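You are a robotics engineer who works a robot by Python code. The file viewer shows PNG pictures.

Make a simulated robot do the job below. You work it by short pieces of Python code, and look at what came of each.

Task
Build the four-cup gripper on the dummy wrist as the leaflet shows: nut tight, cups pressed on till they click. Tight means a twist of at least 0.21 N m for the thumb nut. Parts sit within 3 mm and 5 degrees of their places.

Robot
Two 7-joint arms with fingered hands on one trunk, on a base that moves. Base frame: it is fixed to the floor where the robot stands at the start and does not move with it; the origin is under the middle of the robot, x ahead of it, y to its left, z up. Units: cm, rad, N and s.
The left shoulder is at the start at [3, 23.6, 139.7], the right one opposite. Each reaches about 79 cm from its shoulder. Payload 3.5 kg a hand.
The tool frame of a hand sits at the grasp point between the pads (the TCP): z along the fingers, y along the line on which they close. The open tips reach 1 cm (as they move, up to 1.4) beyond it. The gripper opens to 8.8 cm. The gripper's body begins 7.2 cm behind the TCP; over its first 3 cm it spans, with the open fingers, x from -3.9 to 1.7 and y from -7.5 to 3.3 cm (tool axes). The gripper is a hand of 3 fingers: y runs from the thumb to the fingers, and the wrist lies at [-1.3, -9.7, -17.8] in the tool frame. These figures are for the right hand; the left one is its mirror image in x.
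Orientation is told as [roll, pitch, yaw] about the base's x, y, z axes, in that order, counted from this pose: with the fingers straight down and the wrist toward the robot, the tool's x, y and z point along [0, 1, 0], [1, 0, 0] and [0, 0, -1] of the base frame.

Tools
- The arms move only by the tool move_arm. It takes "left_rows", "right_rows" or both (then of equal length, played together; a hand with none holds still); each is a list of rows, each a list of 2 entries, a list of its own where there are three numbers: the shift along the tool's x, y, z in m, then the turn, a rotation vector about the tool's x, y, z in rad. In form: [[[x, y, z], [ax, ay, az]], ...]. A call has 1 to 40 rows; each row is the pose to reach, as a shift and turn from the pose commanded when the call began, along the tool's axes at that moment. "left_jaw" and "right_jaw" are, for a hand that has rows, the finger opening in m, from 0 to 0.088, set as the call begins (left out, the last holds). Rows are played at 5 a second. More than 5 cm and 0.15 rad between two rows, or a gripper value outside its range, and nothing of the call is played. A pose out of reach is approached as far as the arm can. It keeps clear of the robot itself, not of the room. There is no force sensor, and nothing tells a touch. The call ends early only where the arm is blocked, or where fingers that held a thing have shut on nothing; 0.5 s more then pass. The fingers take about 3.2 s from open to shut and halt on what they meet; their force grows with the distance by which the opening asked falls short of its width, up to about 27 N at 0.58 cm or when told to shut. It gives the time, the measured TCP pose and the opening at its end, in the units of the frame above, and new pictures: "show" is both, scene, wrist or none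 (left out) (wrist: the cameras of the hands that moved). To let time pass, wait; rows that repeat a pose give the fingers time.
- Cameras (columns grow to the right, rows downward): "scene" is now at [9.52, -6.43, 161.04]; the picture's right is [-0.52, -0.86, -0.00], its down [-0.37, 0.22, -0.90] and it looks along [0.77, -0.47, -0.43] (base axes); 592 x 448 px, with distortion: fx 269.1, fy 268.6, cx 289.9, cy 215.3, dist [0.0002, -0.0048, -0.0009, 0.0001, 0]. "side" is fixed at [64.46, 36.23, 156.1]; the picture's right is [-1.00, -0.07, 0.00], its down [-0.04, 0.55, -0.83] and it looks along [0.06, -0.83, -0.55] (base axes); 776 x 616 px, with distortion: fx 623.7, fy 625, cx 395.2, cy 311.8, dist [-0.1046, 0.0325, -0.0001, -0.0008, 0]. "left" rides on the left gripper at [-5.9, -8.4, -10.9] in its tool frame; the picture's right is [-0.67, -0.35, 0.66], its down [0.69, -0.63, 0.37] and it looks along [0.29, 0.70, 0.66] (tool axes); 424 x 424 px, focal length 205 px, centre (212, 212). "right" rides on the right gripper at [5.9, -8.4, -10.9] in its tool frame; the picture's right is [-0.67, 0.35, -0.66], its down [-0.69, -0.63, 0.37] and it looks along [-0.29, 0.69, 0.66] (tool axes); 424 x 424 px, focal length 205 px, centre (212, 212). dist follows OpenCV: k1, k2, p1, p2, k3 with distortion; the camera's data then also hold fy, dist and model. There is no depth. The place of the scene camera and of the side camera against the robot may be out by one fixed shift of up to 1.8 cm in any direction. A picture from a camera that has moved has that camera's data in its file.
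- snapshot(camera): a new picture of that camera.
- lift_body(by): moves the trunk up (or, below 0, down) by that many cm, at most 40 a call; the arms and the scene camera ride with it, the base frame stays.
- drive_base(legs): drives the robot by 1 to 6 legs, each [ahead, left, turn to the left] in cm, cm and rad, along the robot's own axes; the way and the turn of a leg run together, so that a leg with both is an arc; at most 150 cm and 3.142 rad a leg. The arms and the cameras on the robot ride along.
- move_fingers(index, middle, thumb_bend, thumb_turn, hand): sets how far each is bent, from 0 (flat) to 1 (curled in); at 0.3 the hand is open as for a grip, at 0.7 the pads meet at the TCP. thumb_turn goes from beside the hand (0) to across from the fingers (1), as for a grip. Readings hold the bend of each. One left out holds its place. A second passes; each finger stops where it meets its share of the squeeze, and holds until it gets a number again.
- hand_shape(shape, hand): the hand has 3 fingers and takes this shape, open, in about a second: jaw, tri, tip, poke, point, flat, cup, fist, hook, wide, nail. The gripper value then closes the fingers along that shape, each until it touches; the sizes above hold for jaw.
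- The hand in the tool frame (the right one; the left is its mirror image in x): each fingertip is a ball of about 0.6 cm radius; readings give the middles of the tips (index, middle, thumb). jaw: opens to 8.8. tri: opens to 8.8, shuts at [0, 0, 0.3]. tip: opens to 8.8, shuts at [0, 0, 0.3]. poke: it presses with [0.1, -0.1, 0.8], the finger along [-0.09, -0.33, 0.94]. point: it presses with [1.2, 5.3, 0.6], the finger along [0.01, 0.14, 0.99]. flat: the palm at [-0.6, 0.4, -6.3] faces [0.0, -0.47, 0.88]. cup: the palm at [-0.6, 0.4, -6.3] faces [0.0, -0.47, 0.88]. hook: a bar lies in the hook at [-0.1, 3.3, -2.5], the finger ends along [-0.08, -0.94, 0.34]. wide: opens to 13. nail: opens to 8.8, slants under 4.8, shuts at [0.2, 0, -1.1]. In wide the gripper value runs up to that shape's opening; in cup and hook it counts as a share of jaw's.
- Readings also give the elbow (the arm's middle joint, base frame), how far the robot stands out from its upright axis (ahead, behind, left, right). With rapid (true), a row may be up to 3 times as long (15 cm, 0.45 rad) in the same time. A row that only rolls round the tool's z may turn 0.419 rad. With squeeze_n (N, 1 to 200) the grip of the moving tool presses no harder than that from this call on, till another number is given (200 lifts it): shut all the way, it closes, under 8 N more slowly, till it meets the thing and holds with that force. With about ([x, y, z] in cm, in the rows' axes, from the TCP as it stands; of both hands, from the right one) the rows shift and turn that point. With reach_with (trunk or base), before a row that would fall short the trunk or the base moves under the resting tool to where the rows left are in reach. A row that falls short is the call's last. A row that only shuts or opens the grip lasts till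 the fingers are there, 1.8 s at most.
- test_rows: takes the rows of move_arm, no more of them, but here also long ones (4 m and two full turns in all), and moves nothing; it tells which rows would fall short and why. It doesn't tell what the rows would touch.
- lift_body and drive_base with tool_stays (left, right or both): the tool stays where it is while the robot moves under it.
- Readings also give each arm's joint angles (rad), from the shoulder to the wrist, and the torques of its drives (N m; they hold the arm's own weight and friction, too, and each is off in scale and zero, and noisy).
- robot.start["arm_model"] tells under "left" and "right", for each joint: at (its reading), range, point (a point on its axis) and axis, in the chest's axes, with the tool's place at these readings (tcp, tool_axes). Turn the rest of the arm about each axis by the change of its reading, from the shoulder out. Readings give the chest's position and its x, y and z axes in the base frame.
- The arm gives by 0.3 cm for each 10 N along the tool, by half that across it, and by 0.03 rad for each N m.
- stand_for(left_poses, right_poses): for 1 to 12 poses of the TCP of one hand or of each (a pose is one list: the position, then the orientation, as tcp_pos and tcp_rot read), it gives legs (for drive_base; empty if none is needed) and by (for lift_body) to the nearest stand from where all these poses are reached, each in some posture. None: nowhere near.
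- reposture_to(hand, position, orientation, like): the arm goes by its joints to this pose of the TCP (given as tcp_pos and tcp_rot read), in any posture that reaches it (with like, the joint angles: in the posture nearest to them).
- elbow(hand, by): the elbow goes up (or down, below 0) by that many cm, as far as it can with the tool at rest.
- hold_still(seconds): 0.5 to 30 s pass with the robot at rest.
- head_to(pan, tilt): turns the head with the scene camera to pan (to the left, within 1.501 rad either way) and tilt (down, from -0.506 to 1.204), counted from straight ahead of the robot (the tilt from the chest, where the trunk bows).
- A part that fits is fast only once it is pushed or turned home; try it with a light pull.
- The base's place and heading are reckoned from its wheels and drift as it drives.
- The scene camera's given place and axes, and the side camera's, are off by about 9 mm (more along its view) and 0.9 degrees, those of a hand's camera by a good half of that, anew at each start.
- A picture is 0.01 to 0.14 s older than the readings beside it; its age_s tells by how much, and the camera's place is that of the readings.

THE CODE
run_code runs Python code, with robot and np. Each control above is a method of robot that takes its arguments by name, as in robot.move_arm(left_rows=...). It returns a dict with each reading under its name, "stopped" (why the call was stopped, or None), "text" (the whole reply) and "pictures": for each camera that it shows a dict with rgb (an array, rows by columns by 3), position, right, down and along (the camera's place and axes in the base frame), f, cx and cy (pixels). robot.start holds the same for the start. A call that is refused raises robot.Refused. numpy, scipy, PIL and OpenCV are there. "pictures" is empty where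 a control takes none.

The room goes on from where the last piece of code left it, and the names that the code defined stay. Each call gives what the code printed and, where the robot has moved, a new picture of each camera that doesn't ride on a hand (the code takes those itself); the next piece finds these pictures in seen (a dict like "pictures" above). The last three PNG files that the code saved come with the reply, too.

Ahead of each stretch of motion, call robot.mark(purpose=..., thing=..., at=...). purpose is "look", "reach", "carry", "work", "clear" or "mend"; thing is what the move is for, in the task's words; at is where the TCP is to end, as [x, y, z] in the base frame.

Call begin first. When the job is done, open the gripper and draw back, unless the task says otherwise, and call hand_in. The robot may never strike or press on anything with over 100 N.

Request:
begin()

```text
The code runs in /workdir/runs/start0.
clock: 0.0
left_tcp_pos: [43.54, -3.27, 121.52]
left_tcp_rot: [-0.001, 0.004, 0.002]
left_opening: 8.74
left_shape: jaw
left_bend: [0.3, 0.3, 0.3, 0.97]
left_fingertips: [[-0.44, 4.97, 0.2], [0.87, 5.0, 0.22], [-0.01, -4.99, 0.14]]
left_joint angles: [1.398, 0.457, -1.157, 1.852, 1.555, -2.11, 2.279]
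left_joint torques: [17.68, 3.37, 8.66, 0.52, -0.29, -0.09, -0.05]
left_elbow: [32.93, 27.02, 136.37]
right_tcp_pos: [39.09, -40.28, 109.39]
right_tcp_rot: [0.002, 0.001, 0.0]
right_opening: 8.77
right_shape: jaw
right_bend: [0.3, 0.3, 0.3, 0.97]
right_fingertips: [[0.52, 4.92, 0.23], [-0.93, 5.0, 0.28], [0.01, -4.99, 0.1]]
right_joint angles: [-0.012, 0.667, 0.248, 2.079, 1.225, -1.758, 0.672]
right_joint torques: [4.84, 7.31, 3.84, 2.44, 0.07, 0.25, -0.07]
right_elbow: [3.54, -43.34, 115.04]
trunk travel left (down, up): [-45.5, 0.0]
robot x, y, heading: [0.35, -0.3, -0.004]
stands out: [50.1, 24.8, 32.3, 50.2]
chest position: [-2.7, -0.18, 138.06]
chest axes: [[1.0, 0.0, -0.0017], [0.0, 1.0, 0.0013], [0.0017, -0.0013, 1.0]]
head pan, tilt: [-0.545, 0.443]
at 0 s; pictures: scene, side
```

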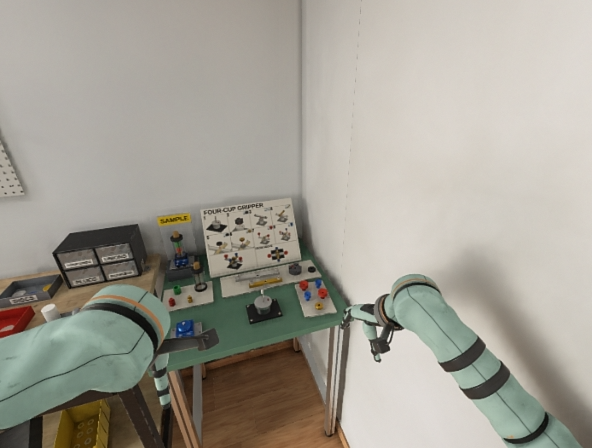

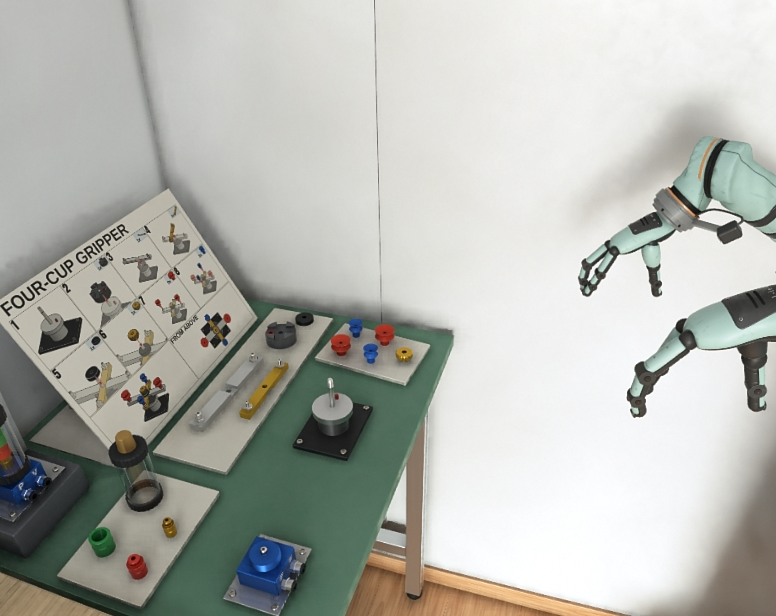

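```python
import cv2, json
from PIL import Image
print(robot.start.keys())
print(robot.start['text'])
print(json.dumps(robot.start['arm_model'],default=str))
P=robot.start['pictures']
for k,v in P.items():
    print(k,{a:b for a,b in v.items() if a!='rgb'})
def crop(p,x0,y0,x1,y1,s,name):
    im=p['rgb'] if isinstance(p,dict) else p
    im=np.asarray(im).astype(np.uint8)[y0:y1,x0:x1]
    im=cv2.resize(im,None,fx=s,fy=s,interpolation=cv2.INTER_CUBIC)
    Image.fromarray(im).save(name)
crop(P['side'],0,180,270,470,4,'a.png')
crop(P['side'],150,290,460,490,4,'b.png')
crop(P['scene'],150,190,350,350,6,'c.png')
```

```text
dict_keys(['stopped', 'text', 'clock', 'left_tcp_pos', 'left_tcp_rot', 'left_opening', 'left_shape', 'left_bend', 'left_fingertips', 'left_joint angles', 'left_joint torques', 'left_elbow', 'right_tcp_pos', 'right_tcp_rot', 'right_opening', 'right_shape', 'right_bend', 'right_fingertips', 'right_joint angles', 'right_joint torques', 'right_elbow', 'trunk travel left (down, up)', 'robot x, y, heading', 'stands out', 'chest position', 'chest axes', 'head pan, tilt', 'pictures', 'arm_model'])
clock: 0.0
left_tcp_pos: [43.54, -3.27, 121.52]
left_tcp_rot: [-0.001, 0.004, 0.002]
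left_opening: 8.74
left_shape: jaw
left_bend: [0.3, 0.3, 0.3, 0.97]
left_fingertips: [[-0.44, 4.97, 0.2], [0.87, 5.0, 0.22], [-0.01, -4.99, 0.14]]
left_joint angles: [1.398, 0.457, -1.157, 1.852, 1.555, -2.11, 2.279]
left_joint torques: [17.68, 3.37, 8.66, 0.52, -0.29, -0.09, -0.05]
left_elbow: [32.93, 27.02, 136.37]
right_tcp_pos: [39.09, -40.28, 109.39]
right_tcp_rot: [0.002, 0.001, 0.0]
right_opening: 8.77
right_shape: jaw
right_bend: [0.3, 0.3, 0.3, 0.97]
right_fingertips: [[0.52, 4.92, 0.23], [-0.93, 5.0, 0.28], [0.01, -4.99, 0.1]]
right_joint angles: [-0.012, 0.667, 0.248, 2.079, 1.225, -1.758, 0.672]
right_joint torques: [4.84, 7.31, 3.84, 2.44, 0.07, 0.25, -0.07]
right_elbow: [3.54, -43.34, 115.04]
trunk travel left (down, up): [-45.5, 0.0]
robot x, y, heading: [0.35, -0.3, -0.004]
stands out: [50.1, 24.8, 32.3, 50.2]
chest position: [-2.7, -0.18, 138.06]
chest axes: [[1.0, 0.0, -0.0017], [0.0, 1.0, 0.0013], [0.0017, -0.0013, 1.0]]
head pan, tilt: [-0.545, 0.443]
{"left": {"at": [1.39853, 0.45693, -1.15715, 1.85249, 1.55474, -2.1094, 2.27923], "range": [[-1.15192, 2.96706], [-0.40143, 2.56563], [-2.56563, 2.56563], [0.03491, 2.51327], [-2.86234, 2.86234], [-2.86234, 2.86234], [-3.00197, 3.00197]], "point": [[3.77, 17.48, 0.1], [5.73, 23.74, 1.67], [14.53, 25.54, 0.64], [35.65, 26.92, -1.51], [37.88, 17.63, -0.68], [36.54, -1.63, 1.6], [39.86, -1.63, -2.78]], "axis": [[0.0005, -0.9557, -0.2943], [0.1699, -0.2899, 0.9419], [-0.9733, -0.1992, 0.1142], [-0.0934, -0.1109, -0.9894], [0.069, 0.9907, -0.1175], [-0.8267, 0.5626, 0.0009], [-0.6035, 0.0009, 0.7973]], "slides": [false, false, false, false, false, false, false], "tcp": [46.27, -2.92, -16.16], "tool_axes": [[-0.0009, 1.0, -0.0018], [1.0, 0.0009, 0.0021], [0.0021, -0.0018, -1.0]]}, "right": {"at": [-0.01292, 0.66637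, 0.24871, 2.07799, 1.22487, -1.75755, 0.67213], "range": [[-1.15192, 2.96706], [-0.40143, 2.56563], [-2.56563, 2.56563], [0.03491, 2.51327], [-2.86234, 2.86234], [-2.86234, 2.86234], [-3.00197, 3.00197]], "point": [[3.77, -17.12, 0.14], [3.75, -23.86, 0.15], [3.65, -29.45, -6.94], [6.22, -43.07, -23.08], [15.36, -43.73, -20.24], [31.95, -41.24, -10.42], [35.26, -41.24, -14.81]], "axis": [[-0.0005, -0.9549, 0.2968], [-0.9999, 0.0038, 0.0107], [-0.0108, -0.6191, -0.7852], [-0.2426, -0.7602, 0.6027], [0.8532, 0.1285, 0.5055], [0.7317, -0.6777, -0.0732], [0.6029, -0.0009, -0.7978]], "slides": [false, false, false, false, false, false, false], "tcp": [41.66, -39.99, -28.19], "tool_axes": [[0.0, 1.0, -0.0012], [1.0, 0.0, 0.0013], [0.0013, -0.0012, -1.0]]}}
scene {'position': array([  9.52,  -6.43, 161.04]), 'right': array([-5.183e-01, -8.552e-01, -2.000e-04]), 'down': array([-0.3685,  0.2236, -0.9024]), 'along': array([ 0.7717, -0.4676, -0.431 ]), 'f': 269.1, 'cx': 289.9, 'cy': 215.3, 'fy': 268.6, 'dist': array([ 0.0002, -0.0048, -0.0009,  0.0001,  0.    ]), 'model': 'radial', 'age_s': 0.103}
right {'position': array([ 30.73, -34.45, 120.3 ]), 'right': array([ 0.3495, -0.671 ,  0.654 ]), 'down': array([-0.63  , -0.6849, -0.3661]), 'along': array([ 0.6935, -0.2841, -0.6621]), 'f': 205.4, 'cx': 212.0, 'cy': 212.0, 'age_s': 0.102}
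left {'position': array([ 35.4 ,  -9.04, 132.41]), 'right': array([-0.348 , -0.67  , -0.6558]), 'down': array([-0.6318,  0.6844, -0.3639]), 'along': array([ 0.6926,  0.2877, -0.6615]), 'f': 205.4, 'cx': 212.0, 'cy': 212.0, 'age_s': 0.083}
side {'position': array([ 64.46,  36.23, 156.1 ]), 'right': array([-0.9974, -0.0721,  0.    ]), 'down': array([-0.0398,  0.5506, -0.8338]), 'along': array([ 0.0601, -0.8316, -0.5521]), 'f': 623.7, 'cx': 395.2, 'cy': 311.8, 'fy': 625.0, 'dist': array([-1.046e-01,  3.250e-02, -1.000e-04, -8.000e-04,  0.000e+00]), 'model': 'radial', 'age_s': 0.074}
at 0 s; pictures: a.png, b.png, c.png
```

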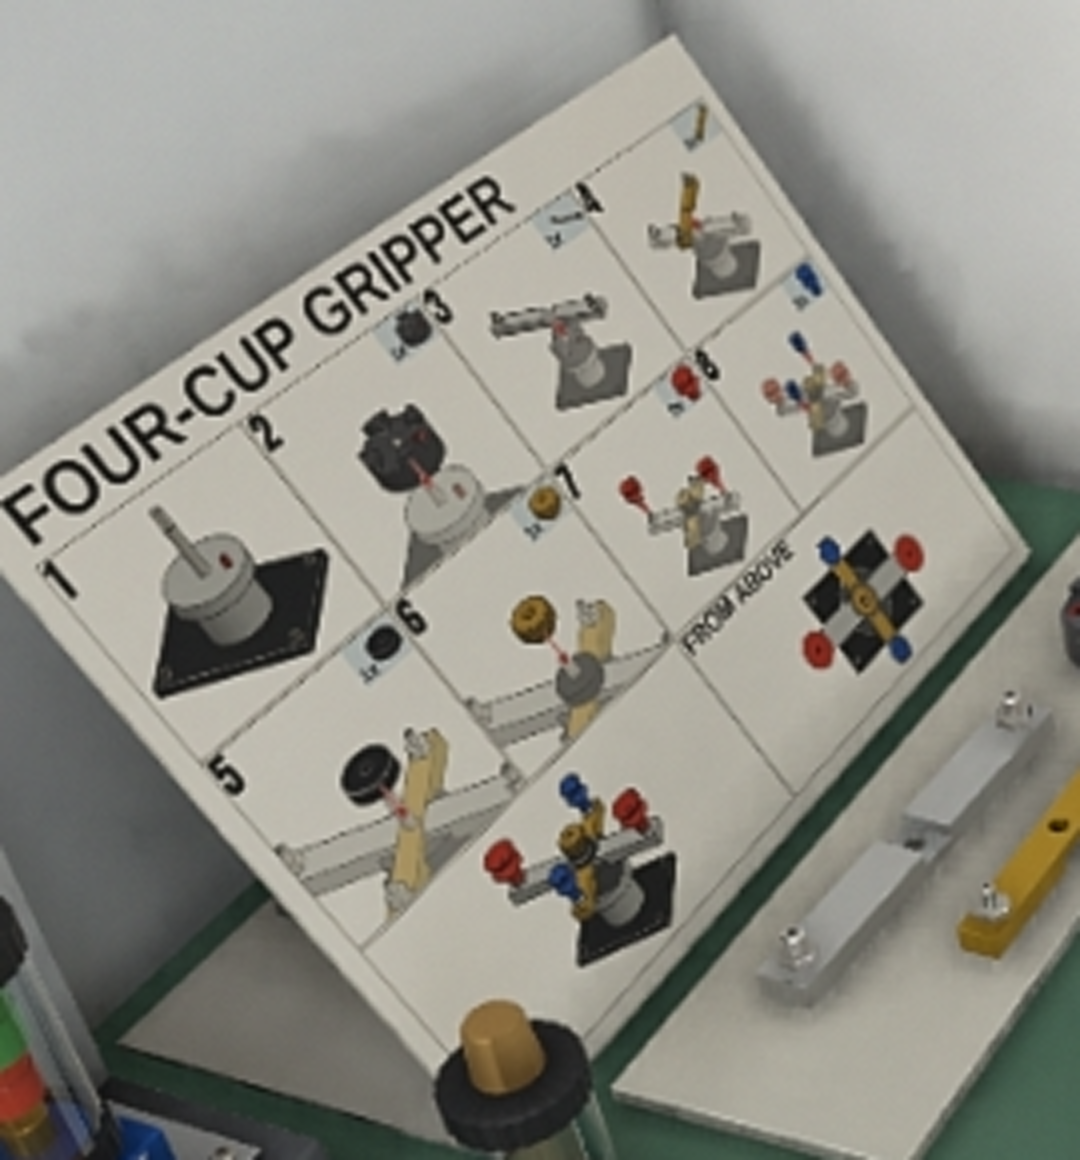

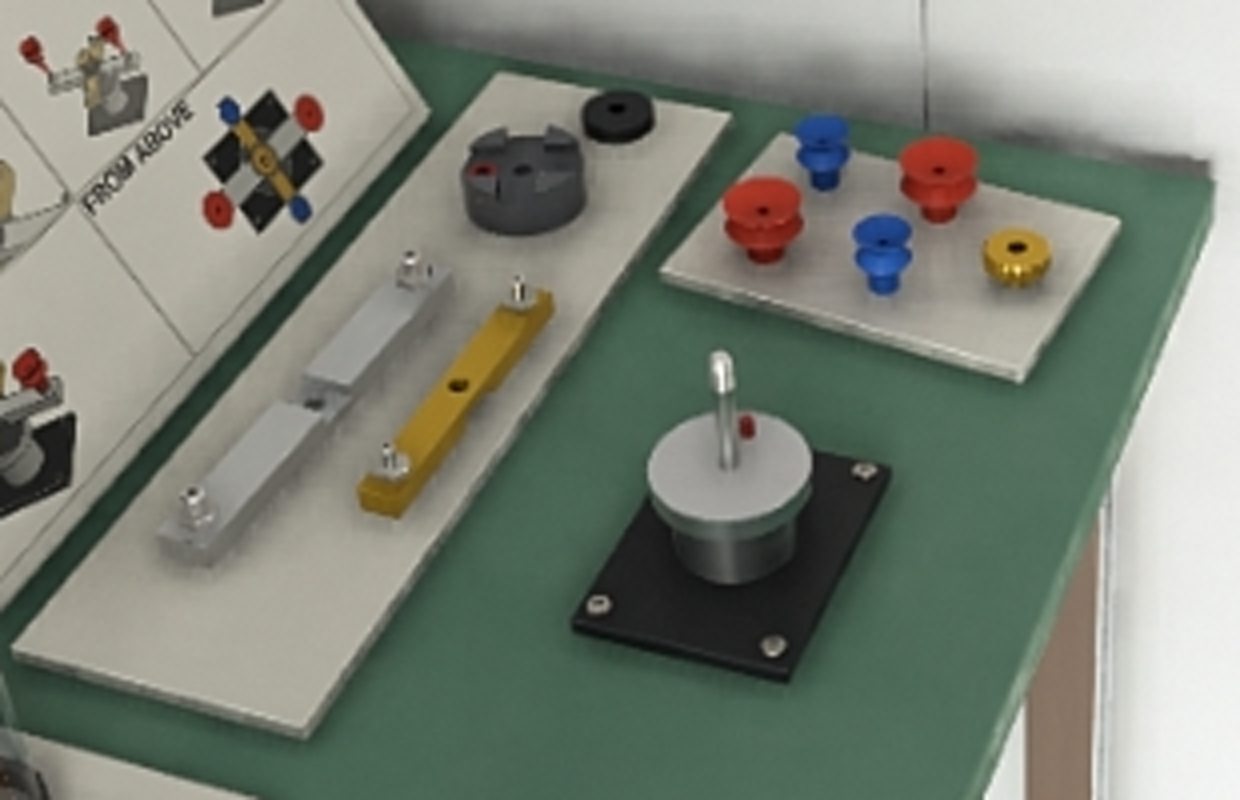

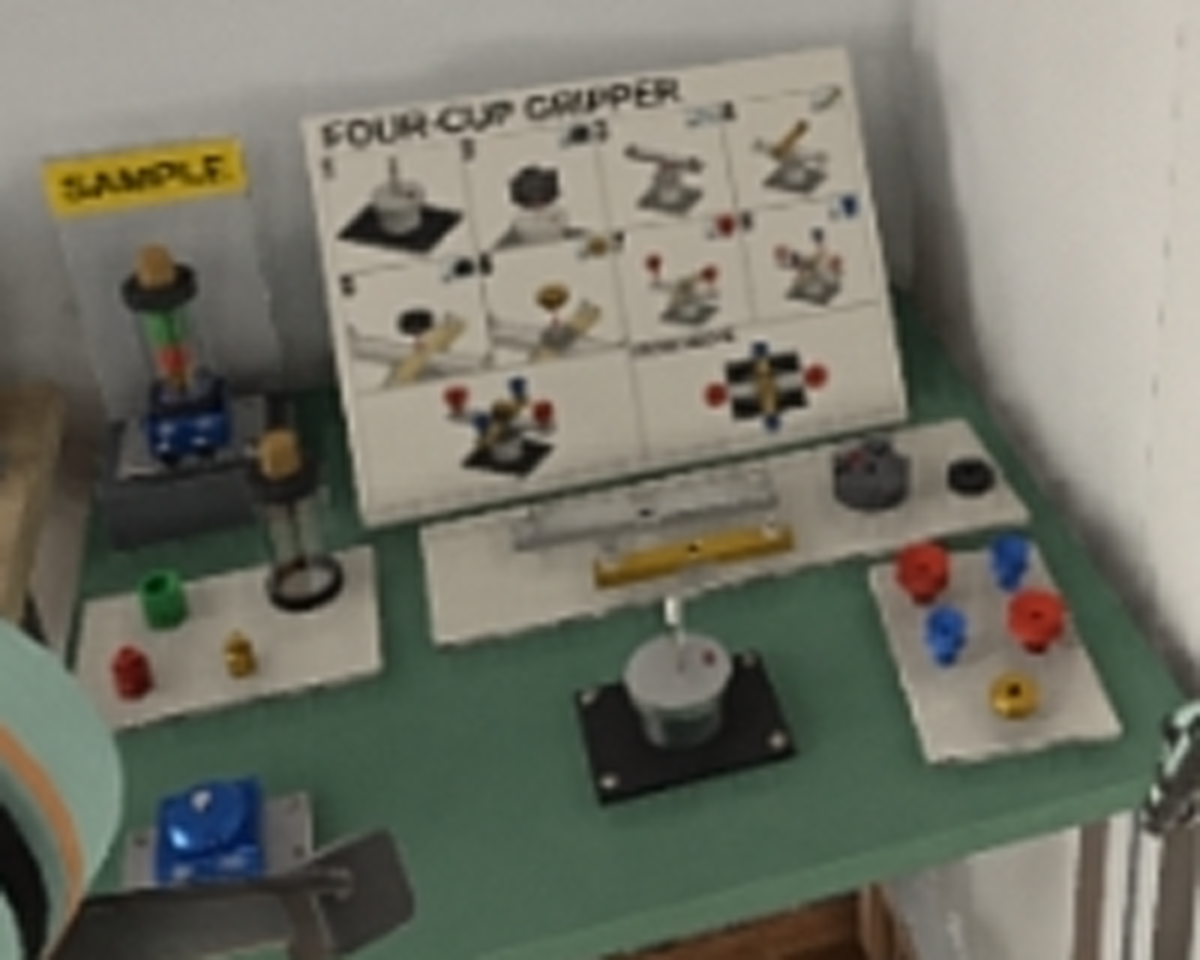

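```python
import time
def snap(cam,n=1):
    ps=[robot.snapshot(camera=cam)['pictures'][cam] for i in range(n)]
    p=dict(ps[-1]); p['rgb']=np.mean([np.asarray(q['rgb'],float) for q in ps],0)
    return p
t=time.time()
S0={c:snap(c,6) for c in ['side','scene','left','right']}
print(time.time()-t)
def K(p): return np.array([[p['f'],0,p['cx']],[0,p.get('fy',p['f']),p['cy']],[0,0,1.]])
def D(p): return np.asarray(p.get('dist',np.zeros(5)),float)
def Rc(p): return np.array([p['right'],p['down'],p['along']]).T
def ray(p,uv):
    n=cv2.undistortPoints(np.array([[uv]],float),K(p),D(p))[0,0]
    d=Rc(p)@np.array([n[0],n[1],1]); return np.asarray(p['position'],float),d/np.linalg.norm(d)
def proj(p,X):
    X=np.atleast_2d(X).astype(float)
    c=(X-p['position'])@Rc(p)
    return cv2.projectPoints(c,np.zeros(3),np.zeros(3),K(p),D(p))[0][:,0]
def onz(p,uv,z):
    o,d=ray(p,uv); return o+d*(z-o[2])/d[2]
def tri(obs):
    A=np.zeros((3,3));b=np.zeros(3);rs=[ray(p,uv) for p,uv in obs]
    for o,d in rs:
        M=np.eye(3)-np.outer(d,d);A+=M;b+=M@o
    X=np.linalg.solve(A,b)
    return X,[round(float(np.linalg.norm(np.cross(X-o,d))),2) for o,d in rs]
np.set_printoptions(precision=3,suppress=True)
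Image.fromarray(np.hstack([cv2.resize(S0[c]['rgb'].astype(np.uint8),None,fx=2,fy=2,interpolation=cv2.INTER_CUBIC) for c in ['left','right']])).save('a.png')
src=np.float32([[-14,307],[168.5,188.5],[257,317.5],[122,463]])
H=cv2.getPerspectiveTransform(src,np.float32([[0,0],[1400,0],[1400,1100],[0,1100]]))
Image.fromarray(cv2.warpPerspective(S0['side']['rgb'].astype(np.uint8),H,(1400,1100),flags=cv2.INTER_LANCZOS4)).save('b.png')
def sd(u,v): return (150+(u+.5)/4-.5,290+(v+.5)/4-.5)
def sc(u,v): return (150+(u+.5)/6-.5,190+(v+.5)/6-.5)
pts={'studtop':((721,356),(672,598)),'pin':((747,420),(709,656)),'hub':((522,170),(871,462)),'washer':((617,107),(969,471)),'nut':((1017,247),(1014,689)),'red1':((763,205),(922,561)),'red2':((939,163),(1037,611)),'blue1':((823,132),(1010,550)),'blue2':((883,234),(945,623)),'gold':((458,385),(693,548)),'silver':((314,404),(646,512)),'plate1':((790,677),(602,798)),'plate2':((572,622),(577,692)),'plate3':((890,468),(795,751)),'mat1':((305,733),(437,643)),'mat2':((732,115),(1030,518)),'mat3':((1022,375),(929,763)),'mat4':((1120,219),(1121,733)),'mat5':((12,652),(420,528)),'leaf':((430,110),(906,414))}
for k,(a,b) in pts.items():
    print(k,*tri([(S0['side'],sd(*a)),(S0['scene'],sc(*b))]))
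print('leaftop',tri([(S0['side'],(168.5,188.5)),(S0['scene'],sc(845,46))]))
```

```text
7.949404239654541
studtop [ 79.896 -37.056  94.849] [0.17, 0.17]
pin [ 79.446 -39.134  89.744] [0.09, 0.09]
hub [ 93.856 -60.003  86.964] [0.47, 0.47]
washer [ 90.518 -66.798  85.94 ] [0.21, 0.21]
nut [ 69.575 -55.383  86.88 ] [0.23, 0.23]
red1 [ 81.475 -56.357  88.039] [0.32, 0.32]
red2 [ 73.571 -60.182  87.998] [0.21, 0.21]
blue1 [ 79.376 -62.285  88.067] [0.22, 0.22]
blue2 [ 75.619 -54.253  88.14 ] [0.22, 0.22]
gold [ 93.196 -44.695  86.086] [0.18, 0.18]
silver [ 99.564 -43.937  85.261] [0.22, 0.22]
plate1 [ 76.836 -30.396  84.685] [0.3, 0.3]
plate2 [ 85.799 -32.59   84.633] [0.23, 0.23]
plate3 [ 74.086 -42.127  84.864] [0.13, 0.13]
mat1 [ 94.878 -26.279  84.482] [0.35, 0.35]
mat2 [ 84.969 -68.486  84.556] [0.19, 0.19]
mat3 [ 68.907 -48.567  84.934] [0.18, 0.18]
mat4 [ 64.839 -60.291  84.92 ] [0.06, 0.06]
mat5 [107.764 -29.322  84.261] [0.19, 0.19]
leaf [100.623 -67.692  84.764] [0.31, 0.31]
leaftop (array([115.666, -71.023, 111.314]), [0.29, 0.29])
at 0 s; pictures: a.png, b.png
```

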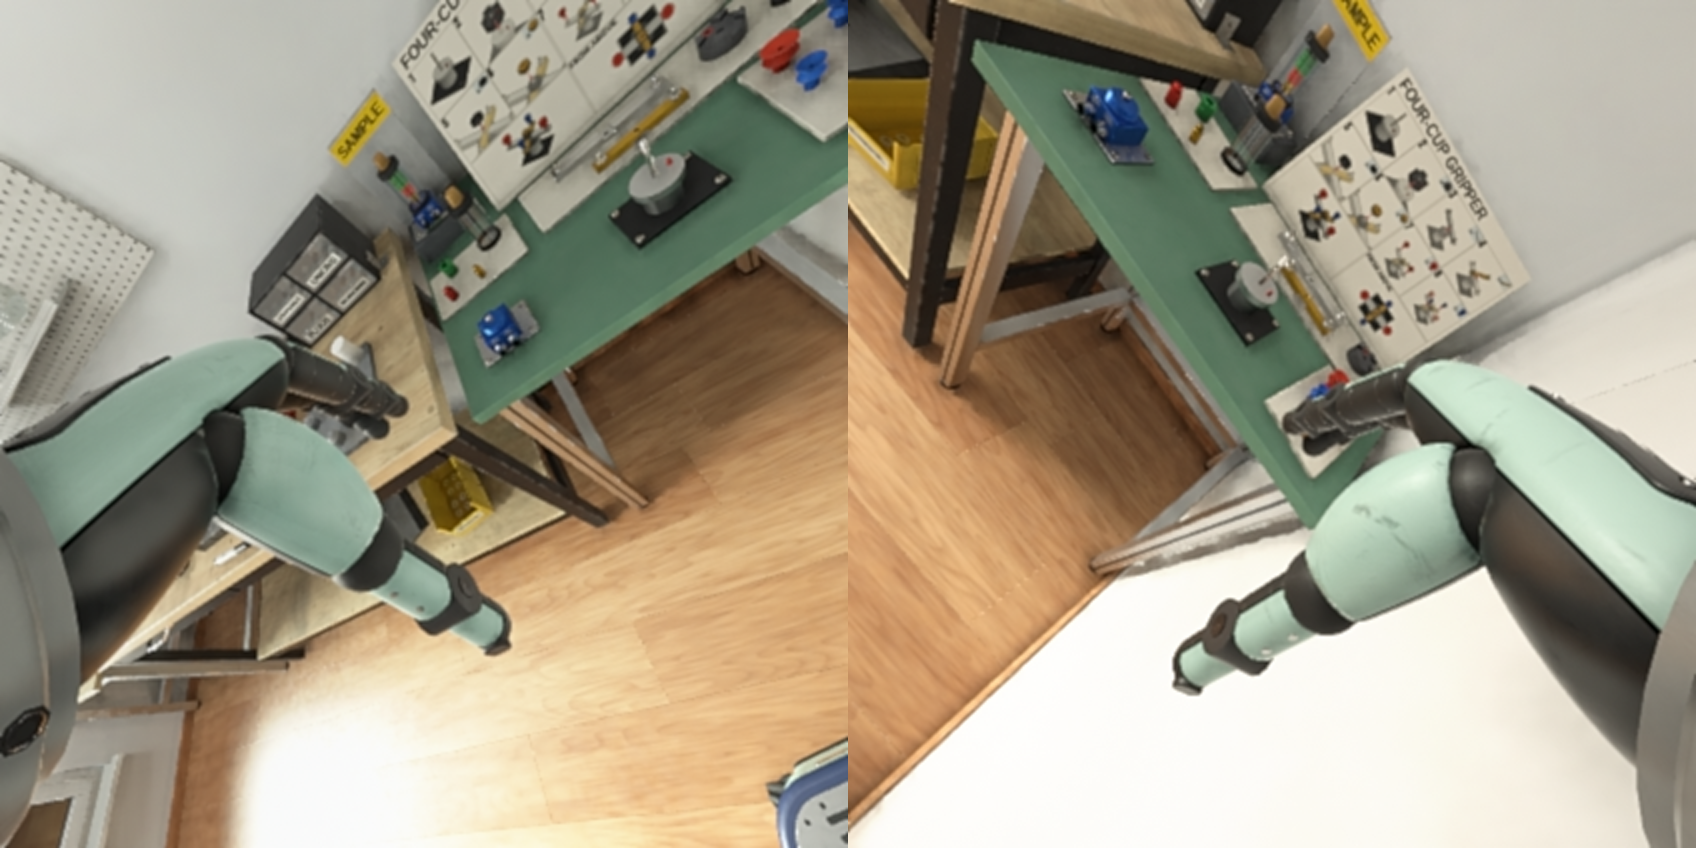

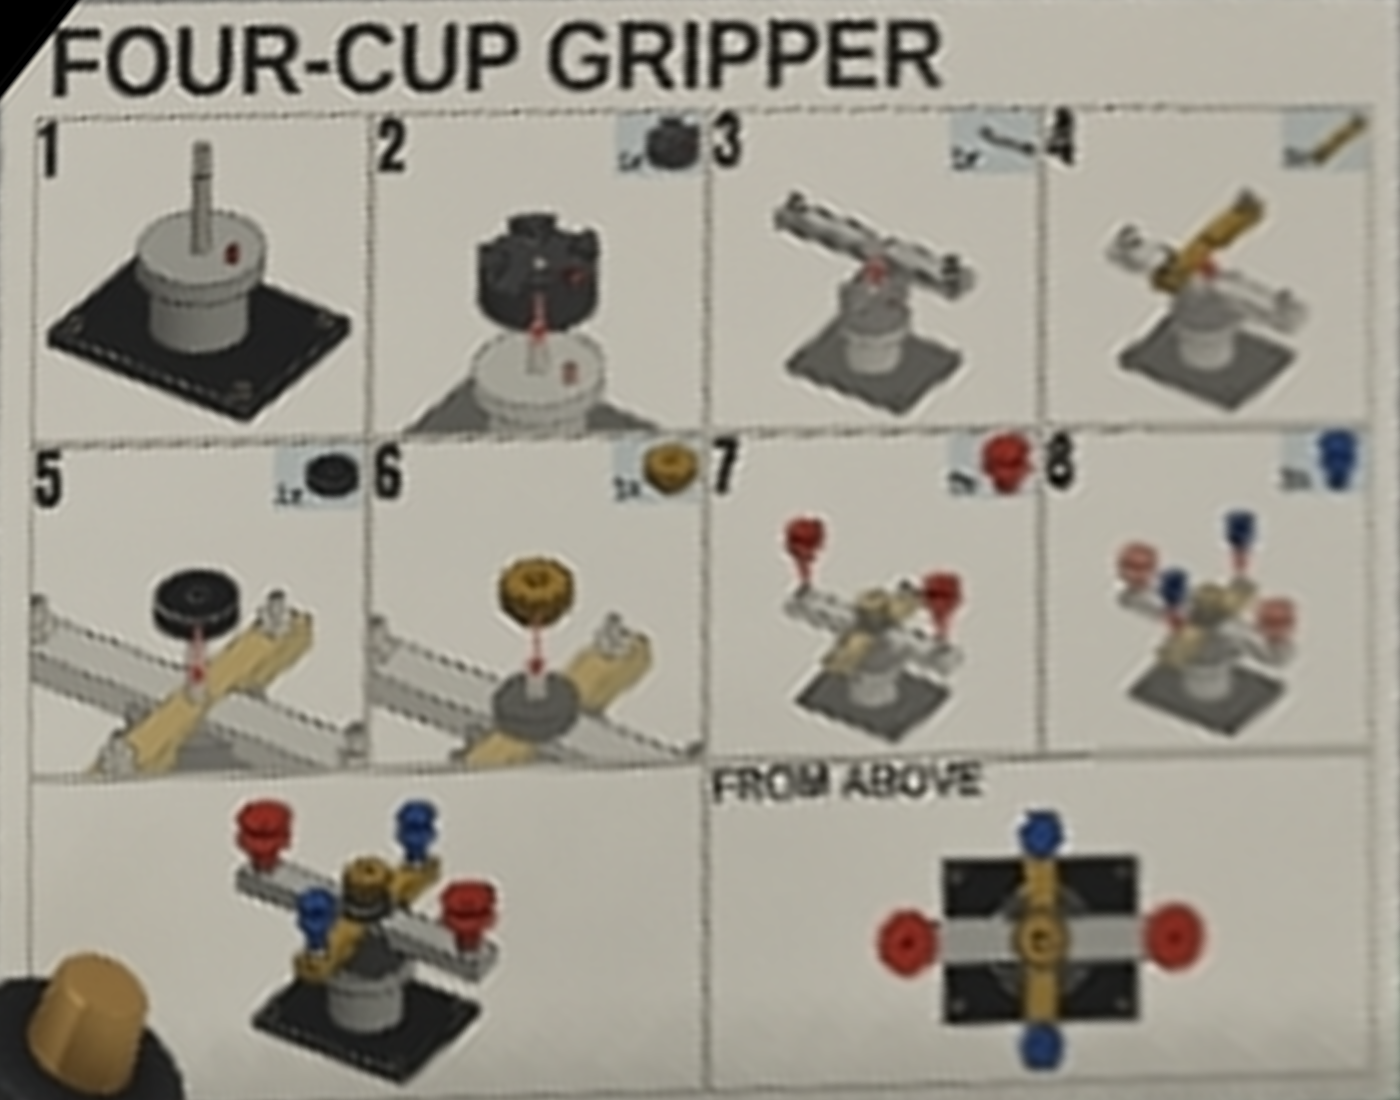

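```python
def view(p,x0,y0,x1,y1,s,name=None,step=None,marks=None,lines=None,gamma=1.0):
    im=p['rgb'] if isinstance(p,dict) else p
    im=np.asarray(im,np.float32)
    M=np.float32([[s,0,-x0*s],[0,s,-y0*s]])
    o=cv2.warpAffine(im,M,(int((x1-x0)*s),int((y1-y0)*s)),flags=cv2.INTER_CUBIC)
    o=(255*(np.clip(o,0,255)/255)**gamma).astype(np.uint8).copy()
    if step:
        for x in range(int(np.ceil(x0/step))*step,int(x1),step):
            X=int((x-x0)*s);cv2.line(o,(X,0),(X,8),(255,255,0),1);cv2.putText(o,str(x),(X-12,20),0,.4,(255,0,255),1)
        for y in range(int(np.ceil(y0/step))*step,int(y1),step):
            Y=int((y-y0)*s);cv2.line(o,(0,Y),(8,Y),(255,255,0),1);cv2.putText(o,str(y),(10,Y+4),0,.4,(255,0,255),1)
    if marks is not None:
        for m in marks:
            cv2.drawMarker(o,(int(round((m[0]-x0)*s)),int(round((m[1]-y0)*s))),(0,255,255),cv2.MARKER_CROSS,9,1)
    if lines is not None:
        for l in lines:
            q=np.round((np.asarray(l)-[x0,y0])*s*16).astype(np.int32)
            cv2.polylines(o,[q],False,(255,0,255),1,cv2.LINE_AA,4)
    if name: Image.fromarray(o).save(name)
    return o
view(S0['scene'],140,260,400,448,5,'a.png',20,gamma=.7)
view(S0['side'],250,300,340,360,14,'b.png',10,gamma=.6)
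view(S0['side'],330,310,630,616,4,'c.png',20)
```

```text
at 0 s; pictures: a.png, b.png, c.png
```

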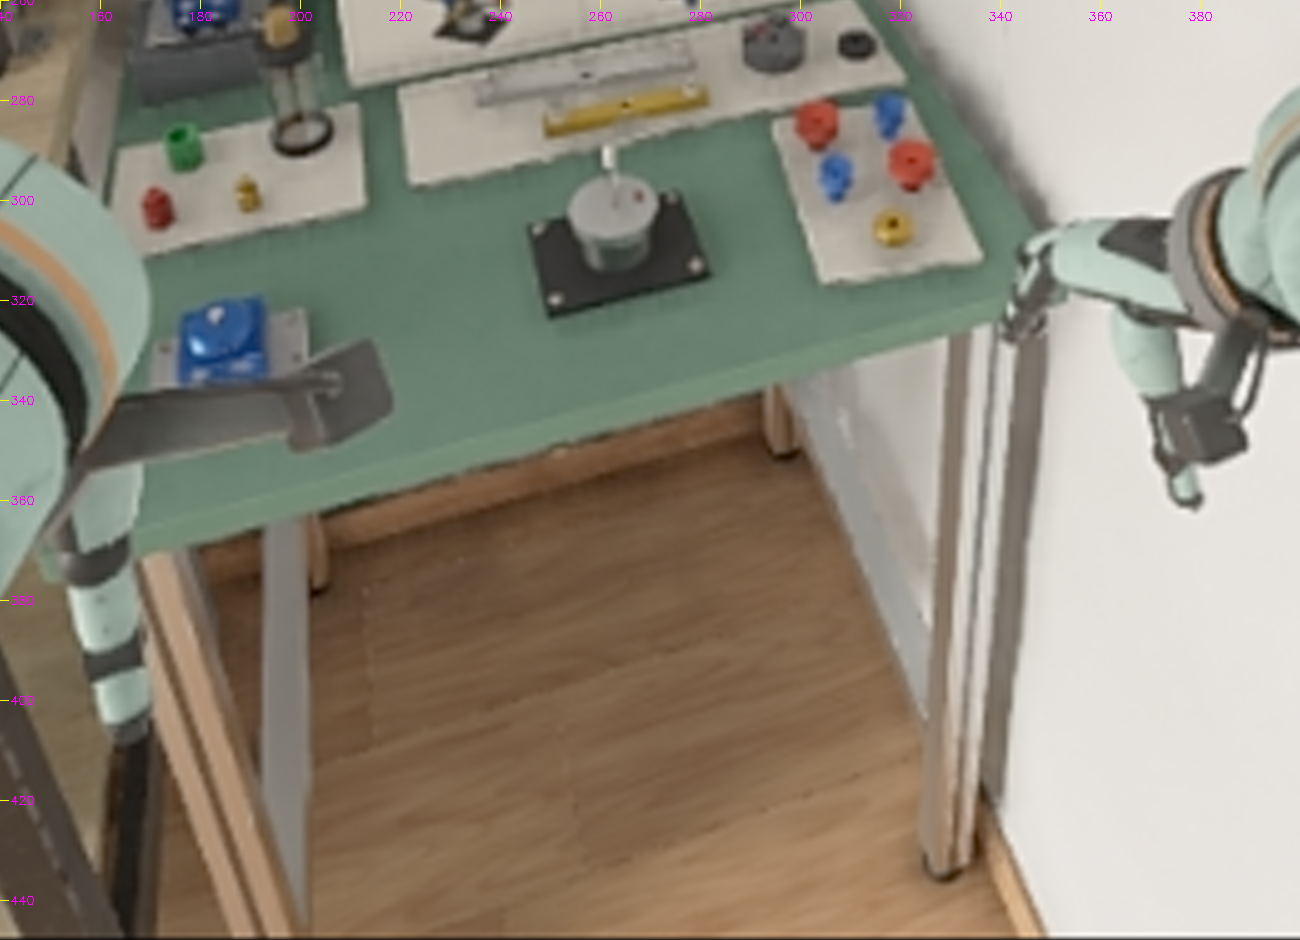

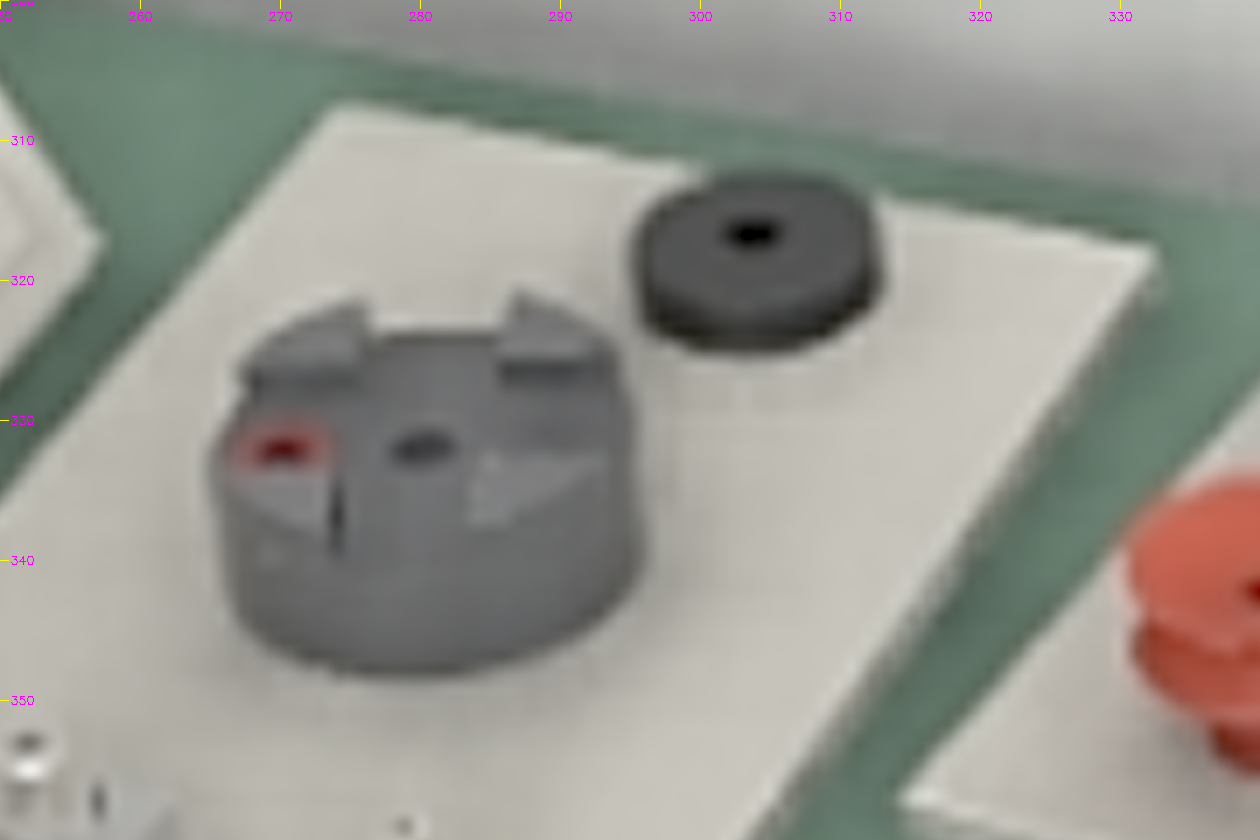

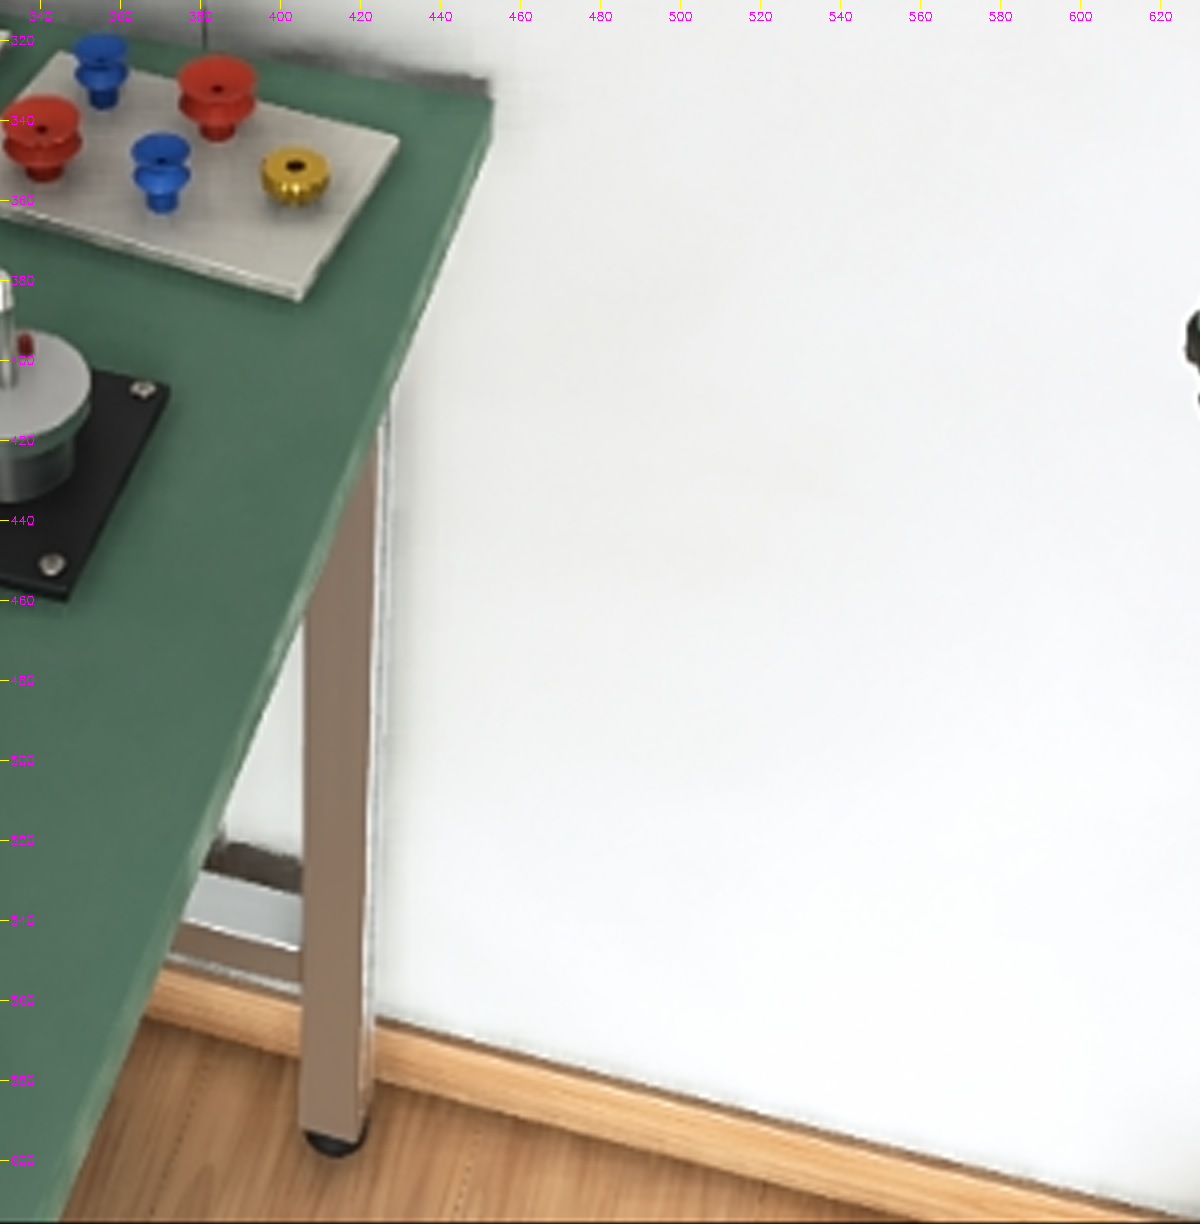

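```python
from scipy.spatial.transform import Rotation as Rot
from scipy.optimize import least_squares
def Rz(a): return Rot.from_rotvec([0,0,a]).as_matrix()
BH=-0.232
def tob(X): return Rz(-BH)@np.asarray(X,float)
def frb(X): return Rz(BH)@np.asarray(X,float)
s=S0['side'];c=S0['scene']
for n,uv,z in [('corner',(453,334.5),84.3),('front',(342,610),84.3),('redge',(260,301.5),84.3),('skirt',(425,581),0),('skirt',(560,614),0),('skirt',(368,565),0),('leg',(414,594),0)]:
    print(n,tob(onz(s,uv,z)))
for n,uv,z in [('leg',(328.5,434),0),('skirt',(345,447),0),('backleg',(297,350),0),('backlegL',(203,377),0),('front',(168,364),84.3)]:
    print(n,tob(onz(c,uv,z)))
l=S0['left'];r=S0['right']
print('FL corner',tob(tri([(l,(237.5,208.5)),(r,(63,20.5))])[0]))
print('FL leg',tob(onz(l,(320,253),0)),tob(onz(r,(51,192),0)))
print('wood leg',tob(onz(l,(301,262),0)),tob(onz(r,(35,173),0)))
print('FR leg',tob(onz(r,(124,283),0)), 'skirt',tob(onz(r,(0,407),0)))
PT={k:tri([(s,sd(*a)),(c,sc(*b))])[0] for k,(a,b) in pts.items()}
for k in PT: print(k,tob(PT[k]))
print(tob(robot.start['right_elbow']),tob(robot.start['right_tcp_pos']),tob(robot.start['left_tcp_pos']))
def pose(X,yaw): return [float(x) for x in X]+[0,0,float(yaw)]
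print(robot.stand_for(right_poses=[pose(PT[k],BH) for k in ['studtop','hub','washer','nut','silver']])['text'])
print(robot.stand_for(left_poses=[pose(PT[k],BH-.5) for k in ['studtop','hub','washer','nut','silver']])['text'])
```

```text
corner [ 73.53  -49.053  84.3  ]
front [73.262 11.775 84.3  ]
redge [115.781 -48.491  84.3  ]
skirt [ 76.575 -48.303   0.   ]
skirt [ 39.373 -48.984   0.   ]
skirt [ 93.395 -48.411   0.   ]
leg [ 78.384 -43.553   0.   ]
leg [ 76.721 -46.206   0.   ]
skirt [ 69.093 -51.578   0.   ]
backleg [128.108 -47.048   0.   ]
backlegL [128.027  14.174   0.   ]
front [74.19  14.719 84.3  ]
FL corner [74.893 21.426 84.406]
FL leg [80.301 18.765  0.   ] [79.762 16.929  0.   ]
wood leg [80.048 31.196  0.   ] [79.521 28.739  0.   ]
FR leg [ 79.575 -43.588   0.   ] skirt [ 23.358 -47.619   0.   ]
studtop [ 86.275 -17.694  94.849]
pin [ 86.315 -19.819  89.744]
hub [105.137 -36.815  86.964]
washer [103.451 -44.196  85.94 ]
nut [ 80.445 -37.902  86.88 ]
red1 [ 92.25  -36.114  88.039]
red2 [ 85.437 -41.654  87.998]
blue1 [ 91.57  -42.366  88.067]
blue2 [ 86.067 -35.413  88.14 ]
gold [100.976 -22.069  86.086]
silver [106.999 -19.868  85.261]
plate1 [ 81.767 -11.915  84.685]
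plate2 [ 90.994 -11.99   84.633]
plate3 [ 81.787 -23.964  84.864]
mat1 [98.378 -3.76  84.482]
mat2 [ 98.439 -47.115  84.556]
mat3 [ 78.227 -31.422  84.934]
mat4 [ 76.964 -43.768  84.92 ]
mat5 [111.619  -3.759  84.261]
leaf [113.491 -42.742  84.764]
[ 13.41  -41.365 115.04 ] [ 47.304 -30.213 109.39 ] [ 43.125   6.829 121.52 ]
legs: [[37.5, -7.5, 0.0]]
by: -40.0
legs: [[45.0, -30.0, 0.0], [0.0, 0.0, -0.524]]
by: -40.0
at 0 s; pictures: scene, side
```

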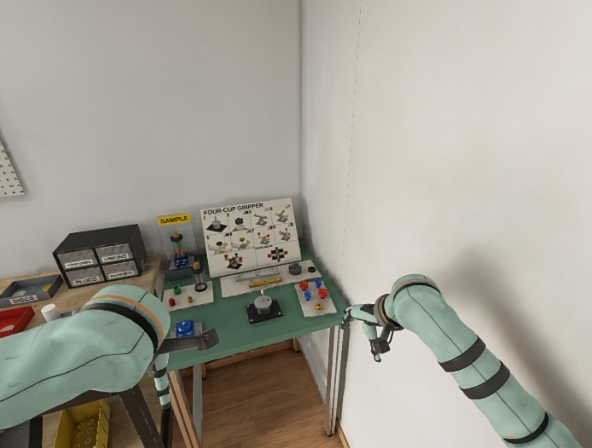

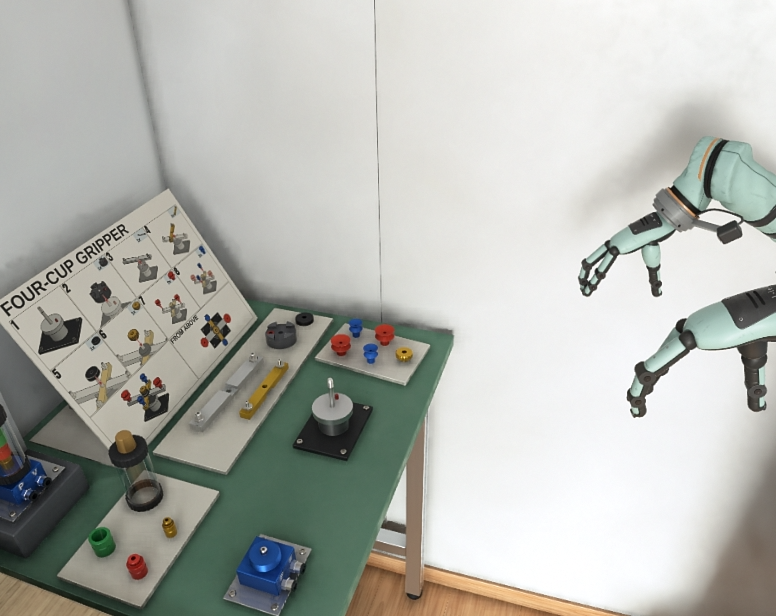

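```python
AM=robot.start['arm_model']
R0=np.array([[0,1,0],[1,0,0],[0,0,-1.]]).T
def Rt(rpy): return Rot.from_euler('xyz',rpy).as_matrix()@R0
def rpy_of(R): return Rot.from_matrix(R@R0.T).as_euler('xyz')
def fk(h,q):
    m=AM[h];R=np.eye(3);t=np.zeros(3);ps=[];ax=[]
    for i in range(7):
        p=np.array(m['point'][i]);a=np.array(m['axis'][i]);a=a/np.linalg.norm(a)
        ps.append(R@p+t);ax.append(R@a)
        Ri=Rot.from_rotvec(a*(q[i]-m['at'][i])).as_matrix()
        t=t+R@(p-Ri@p);R=R@Ri
    return R@np.array(m['tcp'])+t,R@np.array(m['tool_axes']).T,np.array(ps),np.array(ax)
def ik(h,X,R,q0,cp,cR,w=0.02):
    lo,hi=np.array(AM[h]['range']).T
    Xc=cR.T@(X-cp);Rc_=cR.T@R
    def f(q):
        p,Rr,_,_=fk(h,q)
        return np.r_[p-Xc,20*Rot.from_matrix(Rr@Rc_.T).as_rotvec(),w*(q-q0)]
    r=least_squares(f,np.clip(q0,lo+.06,hi-.06),bounds=(lo+.05,hi-.05))
    return r.x,np.linalg.norm(r.fun[:6])
for z in (15,25,35): print('base corner',z,onz(l,(385,394),z),onz(l,(400,423),z),onz(l,(423,370),z))
print('wood corner',tob(tri([(l,(226,214)),(l,(226,214.1)),(r,(45,-5))])[0]))
print('wood back corner',tob(tri([(l,(196,116)),(r,(206,29)),(c,(160,257))])[0]))
print('white cup',tob(tri([(l,(169,171)),(c,(49,308))])[0]))
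print('tube top',tob(tri([(l,(225,95.5)),(c,(196.5,264)),(s,(123,436))])[0]))
cp=np.array([44-2.7,0,138.06-18]);cR=np.eye(3)
q=np.array(AM['right']['at'])
def sim(path,q,h='right',n=6):
    for (a,ya),(b,yb) in zip(path[:-1],path[1:]):
        for t in np.linspace(0,1,n+1)[1:]:
            X=frb(np.array(a)*(1-t)+np.array(b)*t);y=np.radians(ya*(1-t)+yb*t)+BH
            q,e=ik(h,X,Rt([0,0,y]),q,cp,cR)
        ps=fk(h,q)[2]
        print(b,yb,'err %.2f'%e,q.round(2),'elb',tob(cR@ps[3]+cp).round(0),'wr',tob(cR@ps[5]+cp).round(0))
    return q
q=sim([((90,-20,125),13),((90,-20,105),13),((105,-37,86),15),((86,-18,97),-92),((86,-18,90),-92),((107,-20,86),0),((86,-18,95),0),((86,-18,95),90),((103.5,-44,85.5),-30),((80.4,-38,86),-20),((86,-18,95),60),((86,-18,95),130),((86,-18,95),0),((86,-18,95),-90)],q)
```

```text
base corner 15 [23.147 16.166 15.   ] [15.663 18.06  15.   ] [24.431  0.112 15.   ]
base corner 25 [24.191 14.019 25.   ] [17.344 15.752 25.   ] [25.365 -0.668 25.   ]
base corner 35 [25.234 11.872 35.   ] [19.025 13.444 35.   ] [26.3   -1.447 35.   ]
wood corner [73.688 24.705 86.607]
wood back corner [122.686  20.582  93.595]
white cup [101.262  45.823  94.802]
tube top [106.116   5.15   98.129]
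(90, -20, 105) 13 err 0.00 [ 0.11  1.16  0.25  2.15  1.66 -1.83  1.04] elb [ 61. -39. 109.] wr [ 81. -23. 123.]
(105, -37, 86) 15 err 0.00 [ 0.48  0.85  0.22  0.81  1.35 -1.26 -0.31] elb [ 69. -31. 105.] wr [ 96. -41. 104.]
(86, -18, 97) -92 err 0.00 [ 0.55 -0.24  0.49  2.05 -0.1  -2.7   1.97] elb [64. -2. 96.] wr [ 85.  -8. 115.]
(86, -18, 90) -92 err 0.00 [ 0.38 -0.23  0.43  1.96 -0.08 -2.53  2.04] elb [61. -4. 93.] wr [ 85.  -8. 108.]
(107, -20, 86) 0 err 0.00 [ 0.47  0.54  0.12  1.27  0.79 -1.39  0.51] elb [ 69. -23.  99.] wr [ 97. -21. 104.]
(86, -18, 95) 0 err 0.00 [ 0.    0.51  0.28  2.32  1.2  -2.17  1.08] elb [ 56. -27.  94.] wr [ 76. -19. 113.]
(86, -18, 95) 90 err 0.00 [ 0.17  0.79  0.27  1.8   2.32 -2.32 -0.2 ] elb [ 62. -32. 100.] wr [ 87. -28. 113.]
(103.5, -44, 85.5) -30 err 0.00 [ 0.46  0.69  0.55  0.94  0.57 -1.26  0.47] elb [ 69. -28. 102.] wr [ 94. -40. 103.]
(80.4, -38, 86) -20 err 0.00 [-0.25  0.34  0.76  2.03  0.98 -1.68  0.51] elb [ 46. -26.  93.] wr [ 71. -36. 104.]
(86, -18, 95) 60 err 0.00 [ 0.03  0.75  0.35  2.    1.92 -1.99  0.06] elb [ 58. -33.  99.] wr [ 82. -27. 113.]
(86, -18, 95) 130 err 0.00 [ 0.38  1.   -0.11  1.58  2.74 -2.55 -0.6 ] elb [ 67. -34. 106.] wr [ 93. -25. 113.]
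(86, -18, 95) 0 err 0.00 [ 0.01  0.49  0.29  2.32  1.2  -2.18  1.07] elb [ 56. -27.  94.] wr [ 76. -19. 113.]
(86, -18, 95) -90 err 0.00 [ 0.46 -0.18  0.41  2.04  0.11 -2.81  2.13] elb [63. -4. 94.] wr [ 85.  -8. 113.]
at 0 s; pictures: none, as the robot has not moved
```

```python
S0['state']=robot.start
robot.mark(purpose='reach',thing='hub',at=[83.0,-40.5,109.4])
r=robot.drive_base(legs=[[44,0,0]])
print(r['text'])
r=robot.head_to(pan=-0.85,tilt=0.9)
print(r['stopped'])
```

```text
clock: 2.9
left_tcp_pos: [87.49, -3.23, 121.58]
left_tcp_rot: [0.003, 0.0, -0.003]
left_opening: 8.75
left_shape: jaw
left_bend: [0.3, 0.3, 0.3, 0.97]
left_fingertips: [[-0.44, 4.97, 0.2], [0.87, 5.0, 0.22], [-0.01, -4.99, 0.14]]
left_joint angles: [1.401, 0.457, -1.159, 1.855, 1.559, -2.112, 2.283]
left_joint torques: [16.72, 3.0, 8.26, 0.55, -0.42, -0.09, 0.05]
left_elbow: [76.84, 26.78, 136.47]
right_tcp_pos: [82.61, -40.17, 109.45]
right_tcp_rot: [0.001, 0.001, -0.006]
right_opening: 8.79
right_shape: jaw
right_bend: [0.3, 0.3, 0.3, 0.97]
right_fingertips: [[0.52, 4.92, 0.23], [-0.93, 5.0, 0.28], [0.01, -4.99, 0.1]]
right_joint angles: [-0.016, 0.667, 0.25, 2.079, 1.227, -1.758, 0.674]
right_joint torques: [5.16, 7.03, 3.59, 2.5, -0.01, 0.3, -0.1]
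right_elbow: [47.13, -43.22, 114.88]
trunk travel left (down, up): [-45.5, 0.0]
robot x, y, heading: [44.34, 0.13, -0.006]
stands out: [49.7, 26.4, 32.3, 50.2]
chest position: [41.15, -0.0, 137.88]
chest axes: [[1.0, -0.0039, 0.0007], [0.0039, 1.0, 0.0014], [-0.0007, -0.0014, 1.0]]
head pan, tilt: [-0.545, 0.443]
None
at 4 s; pictures: scene, side
```

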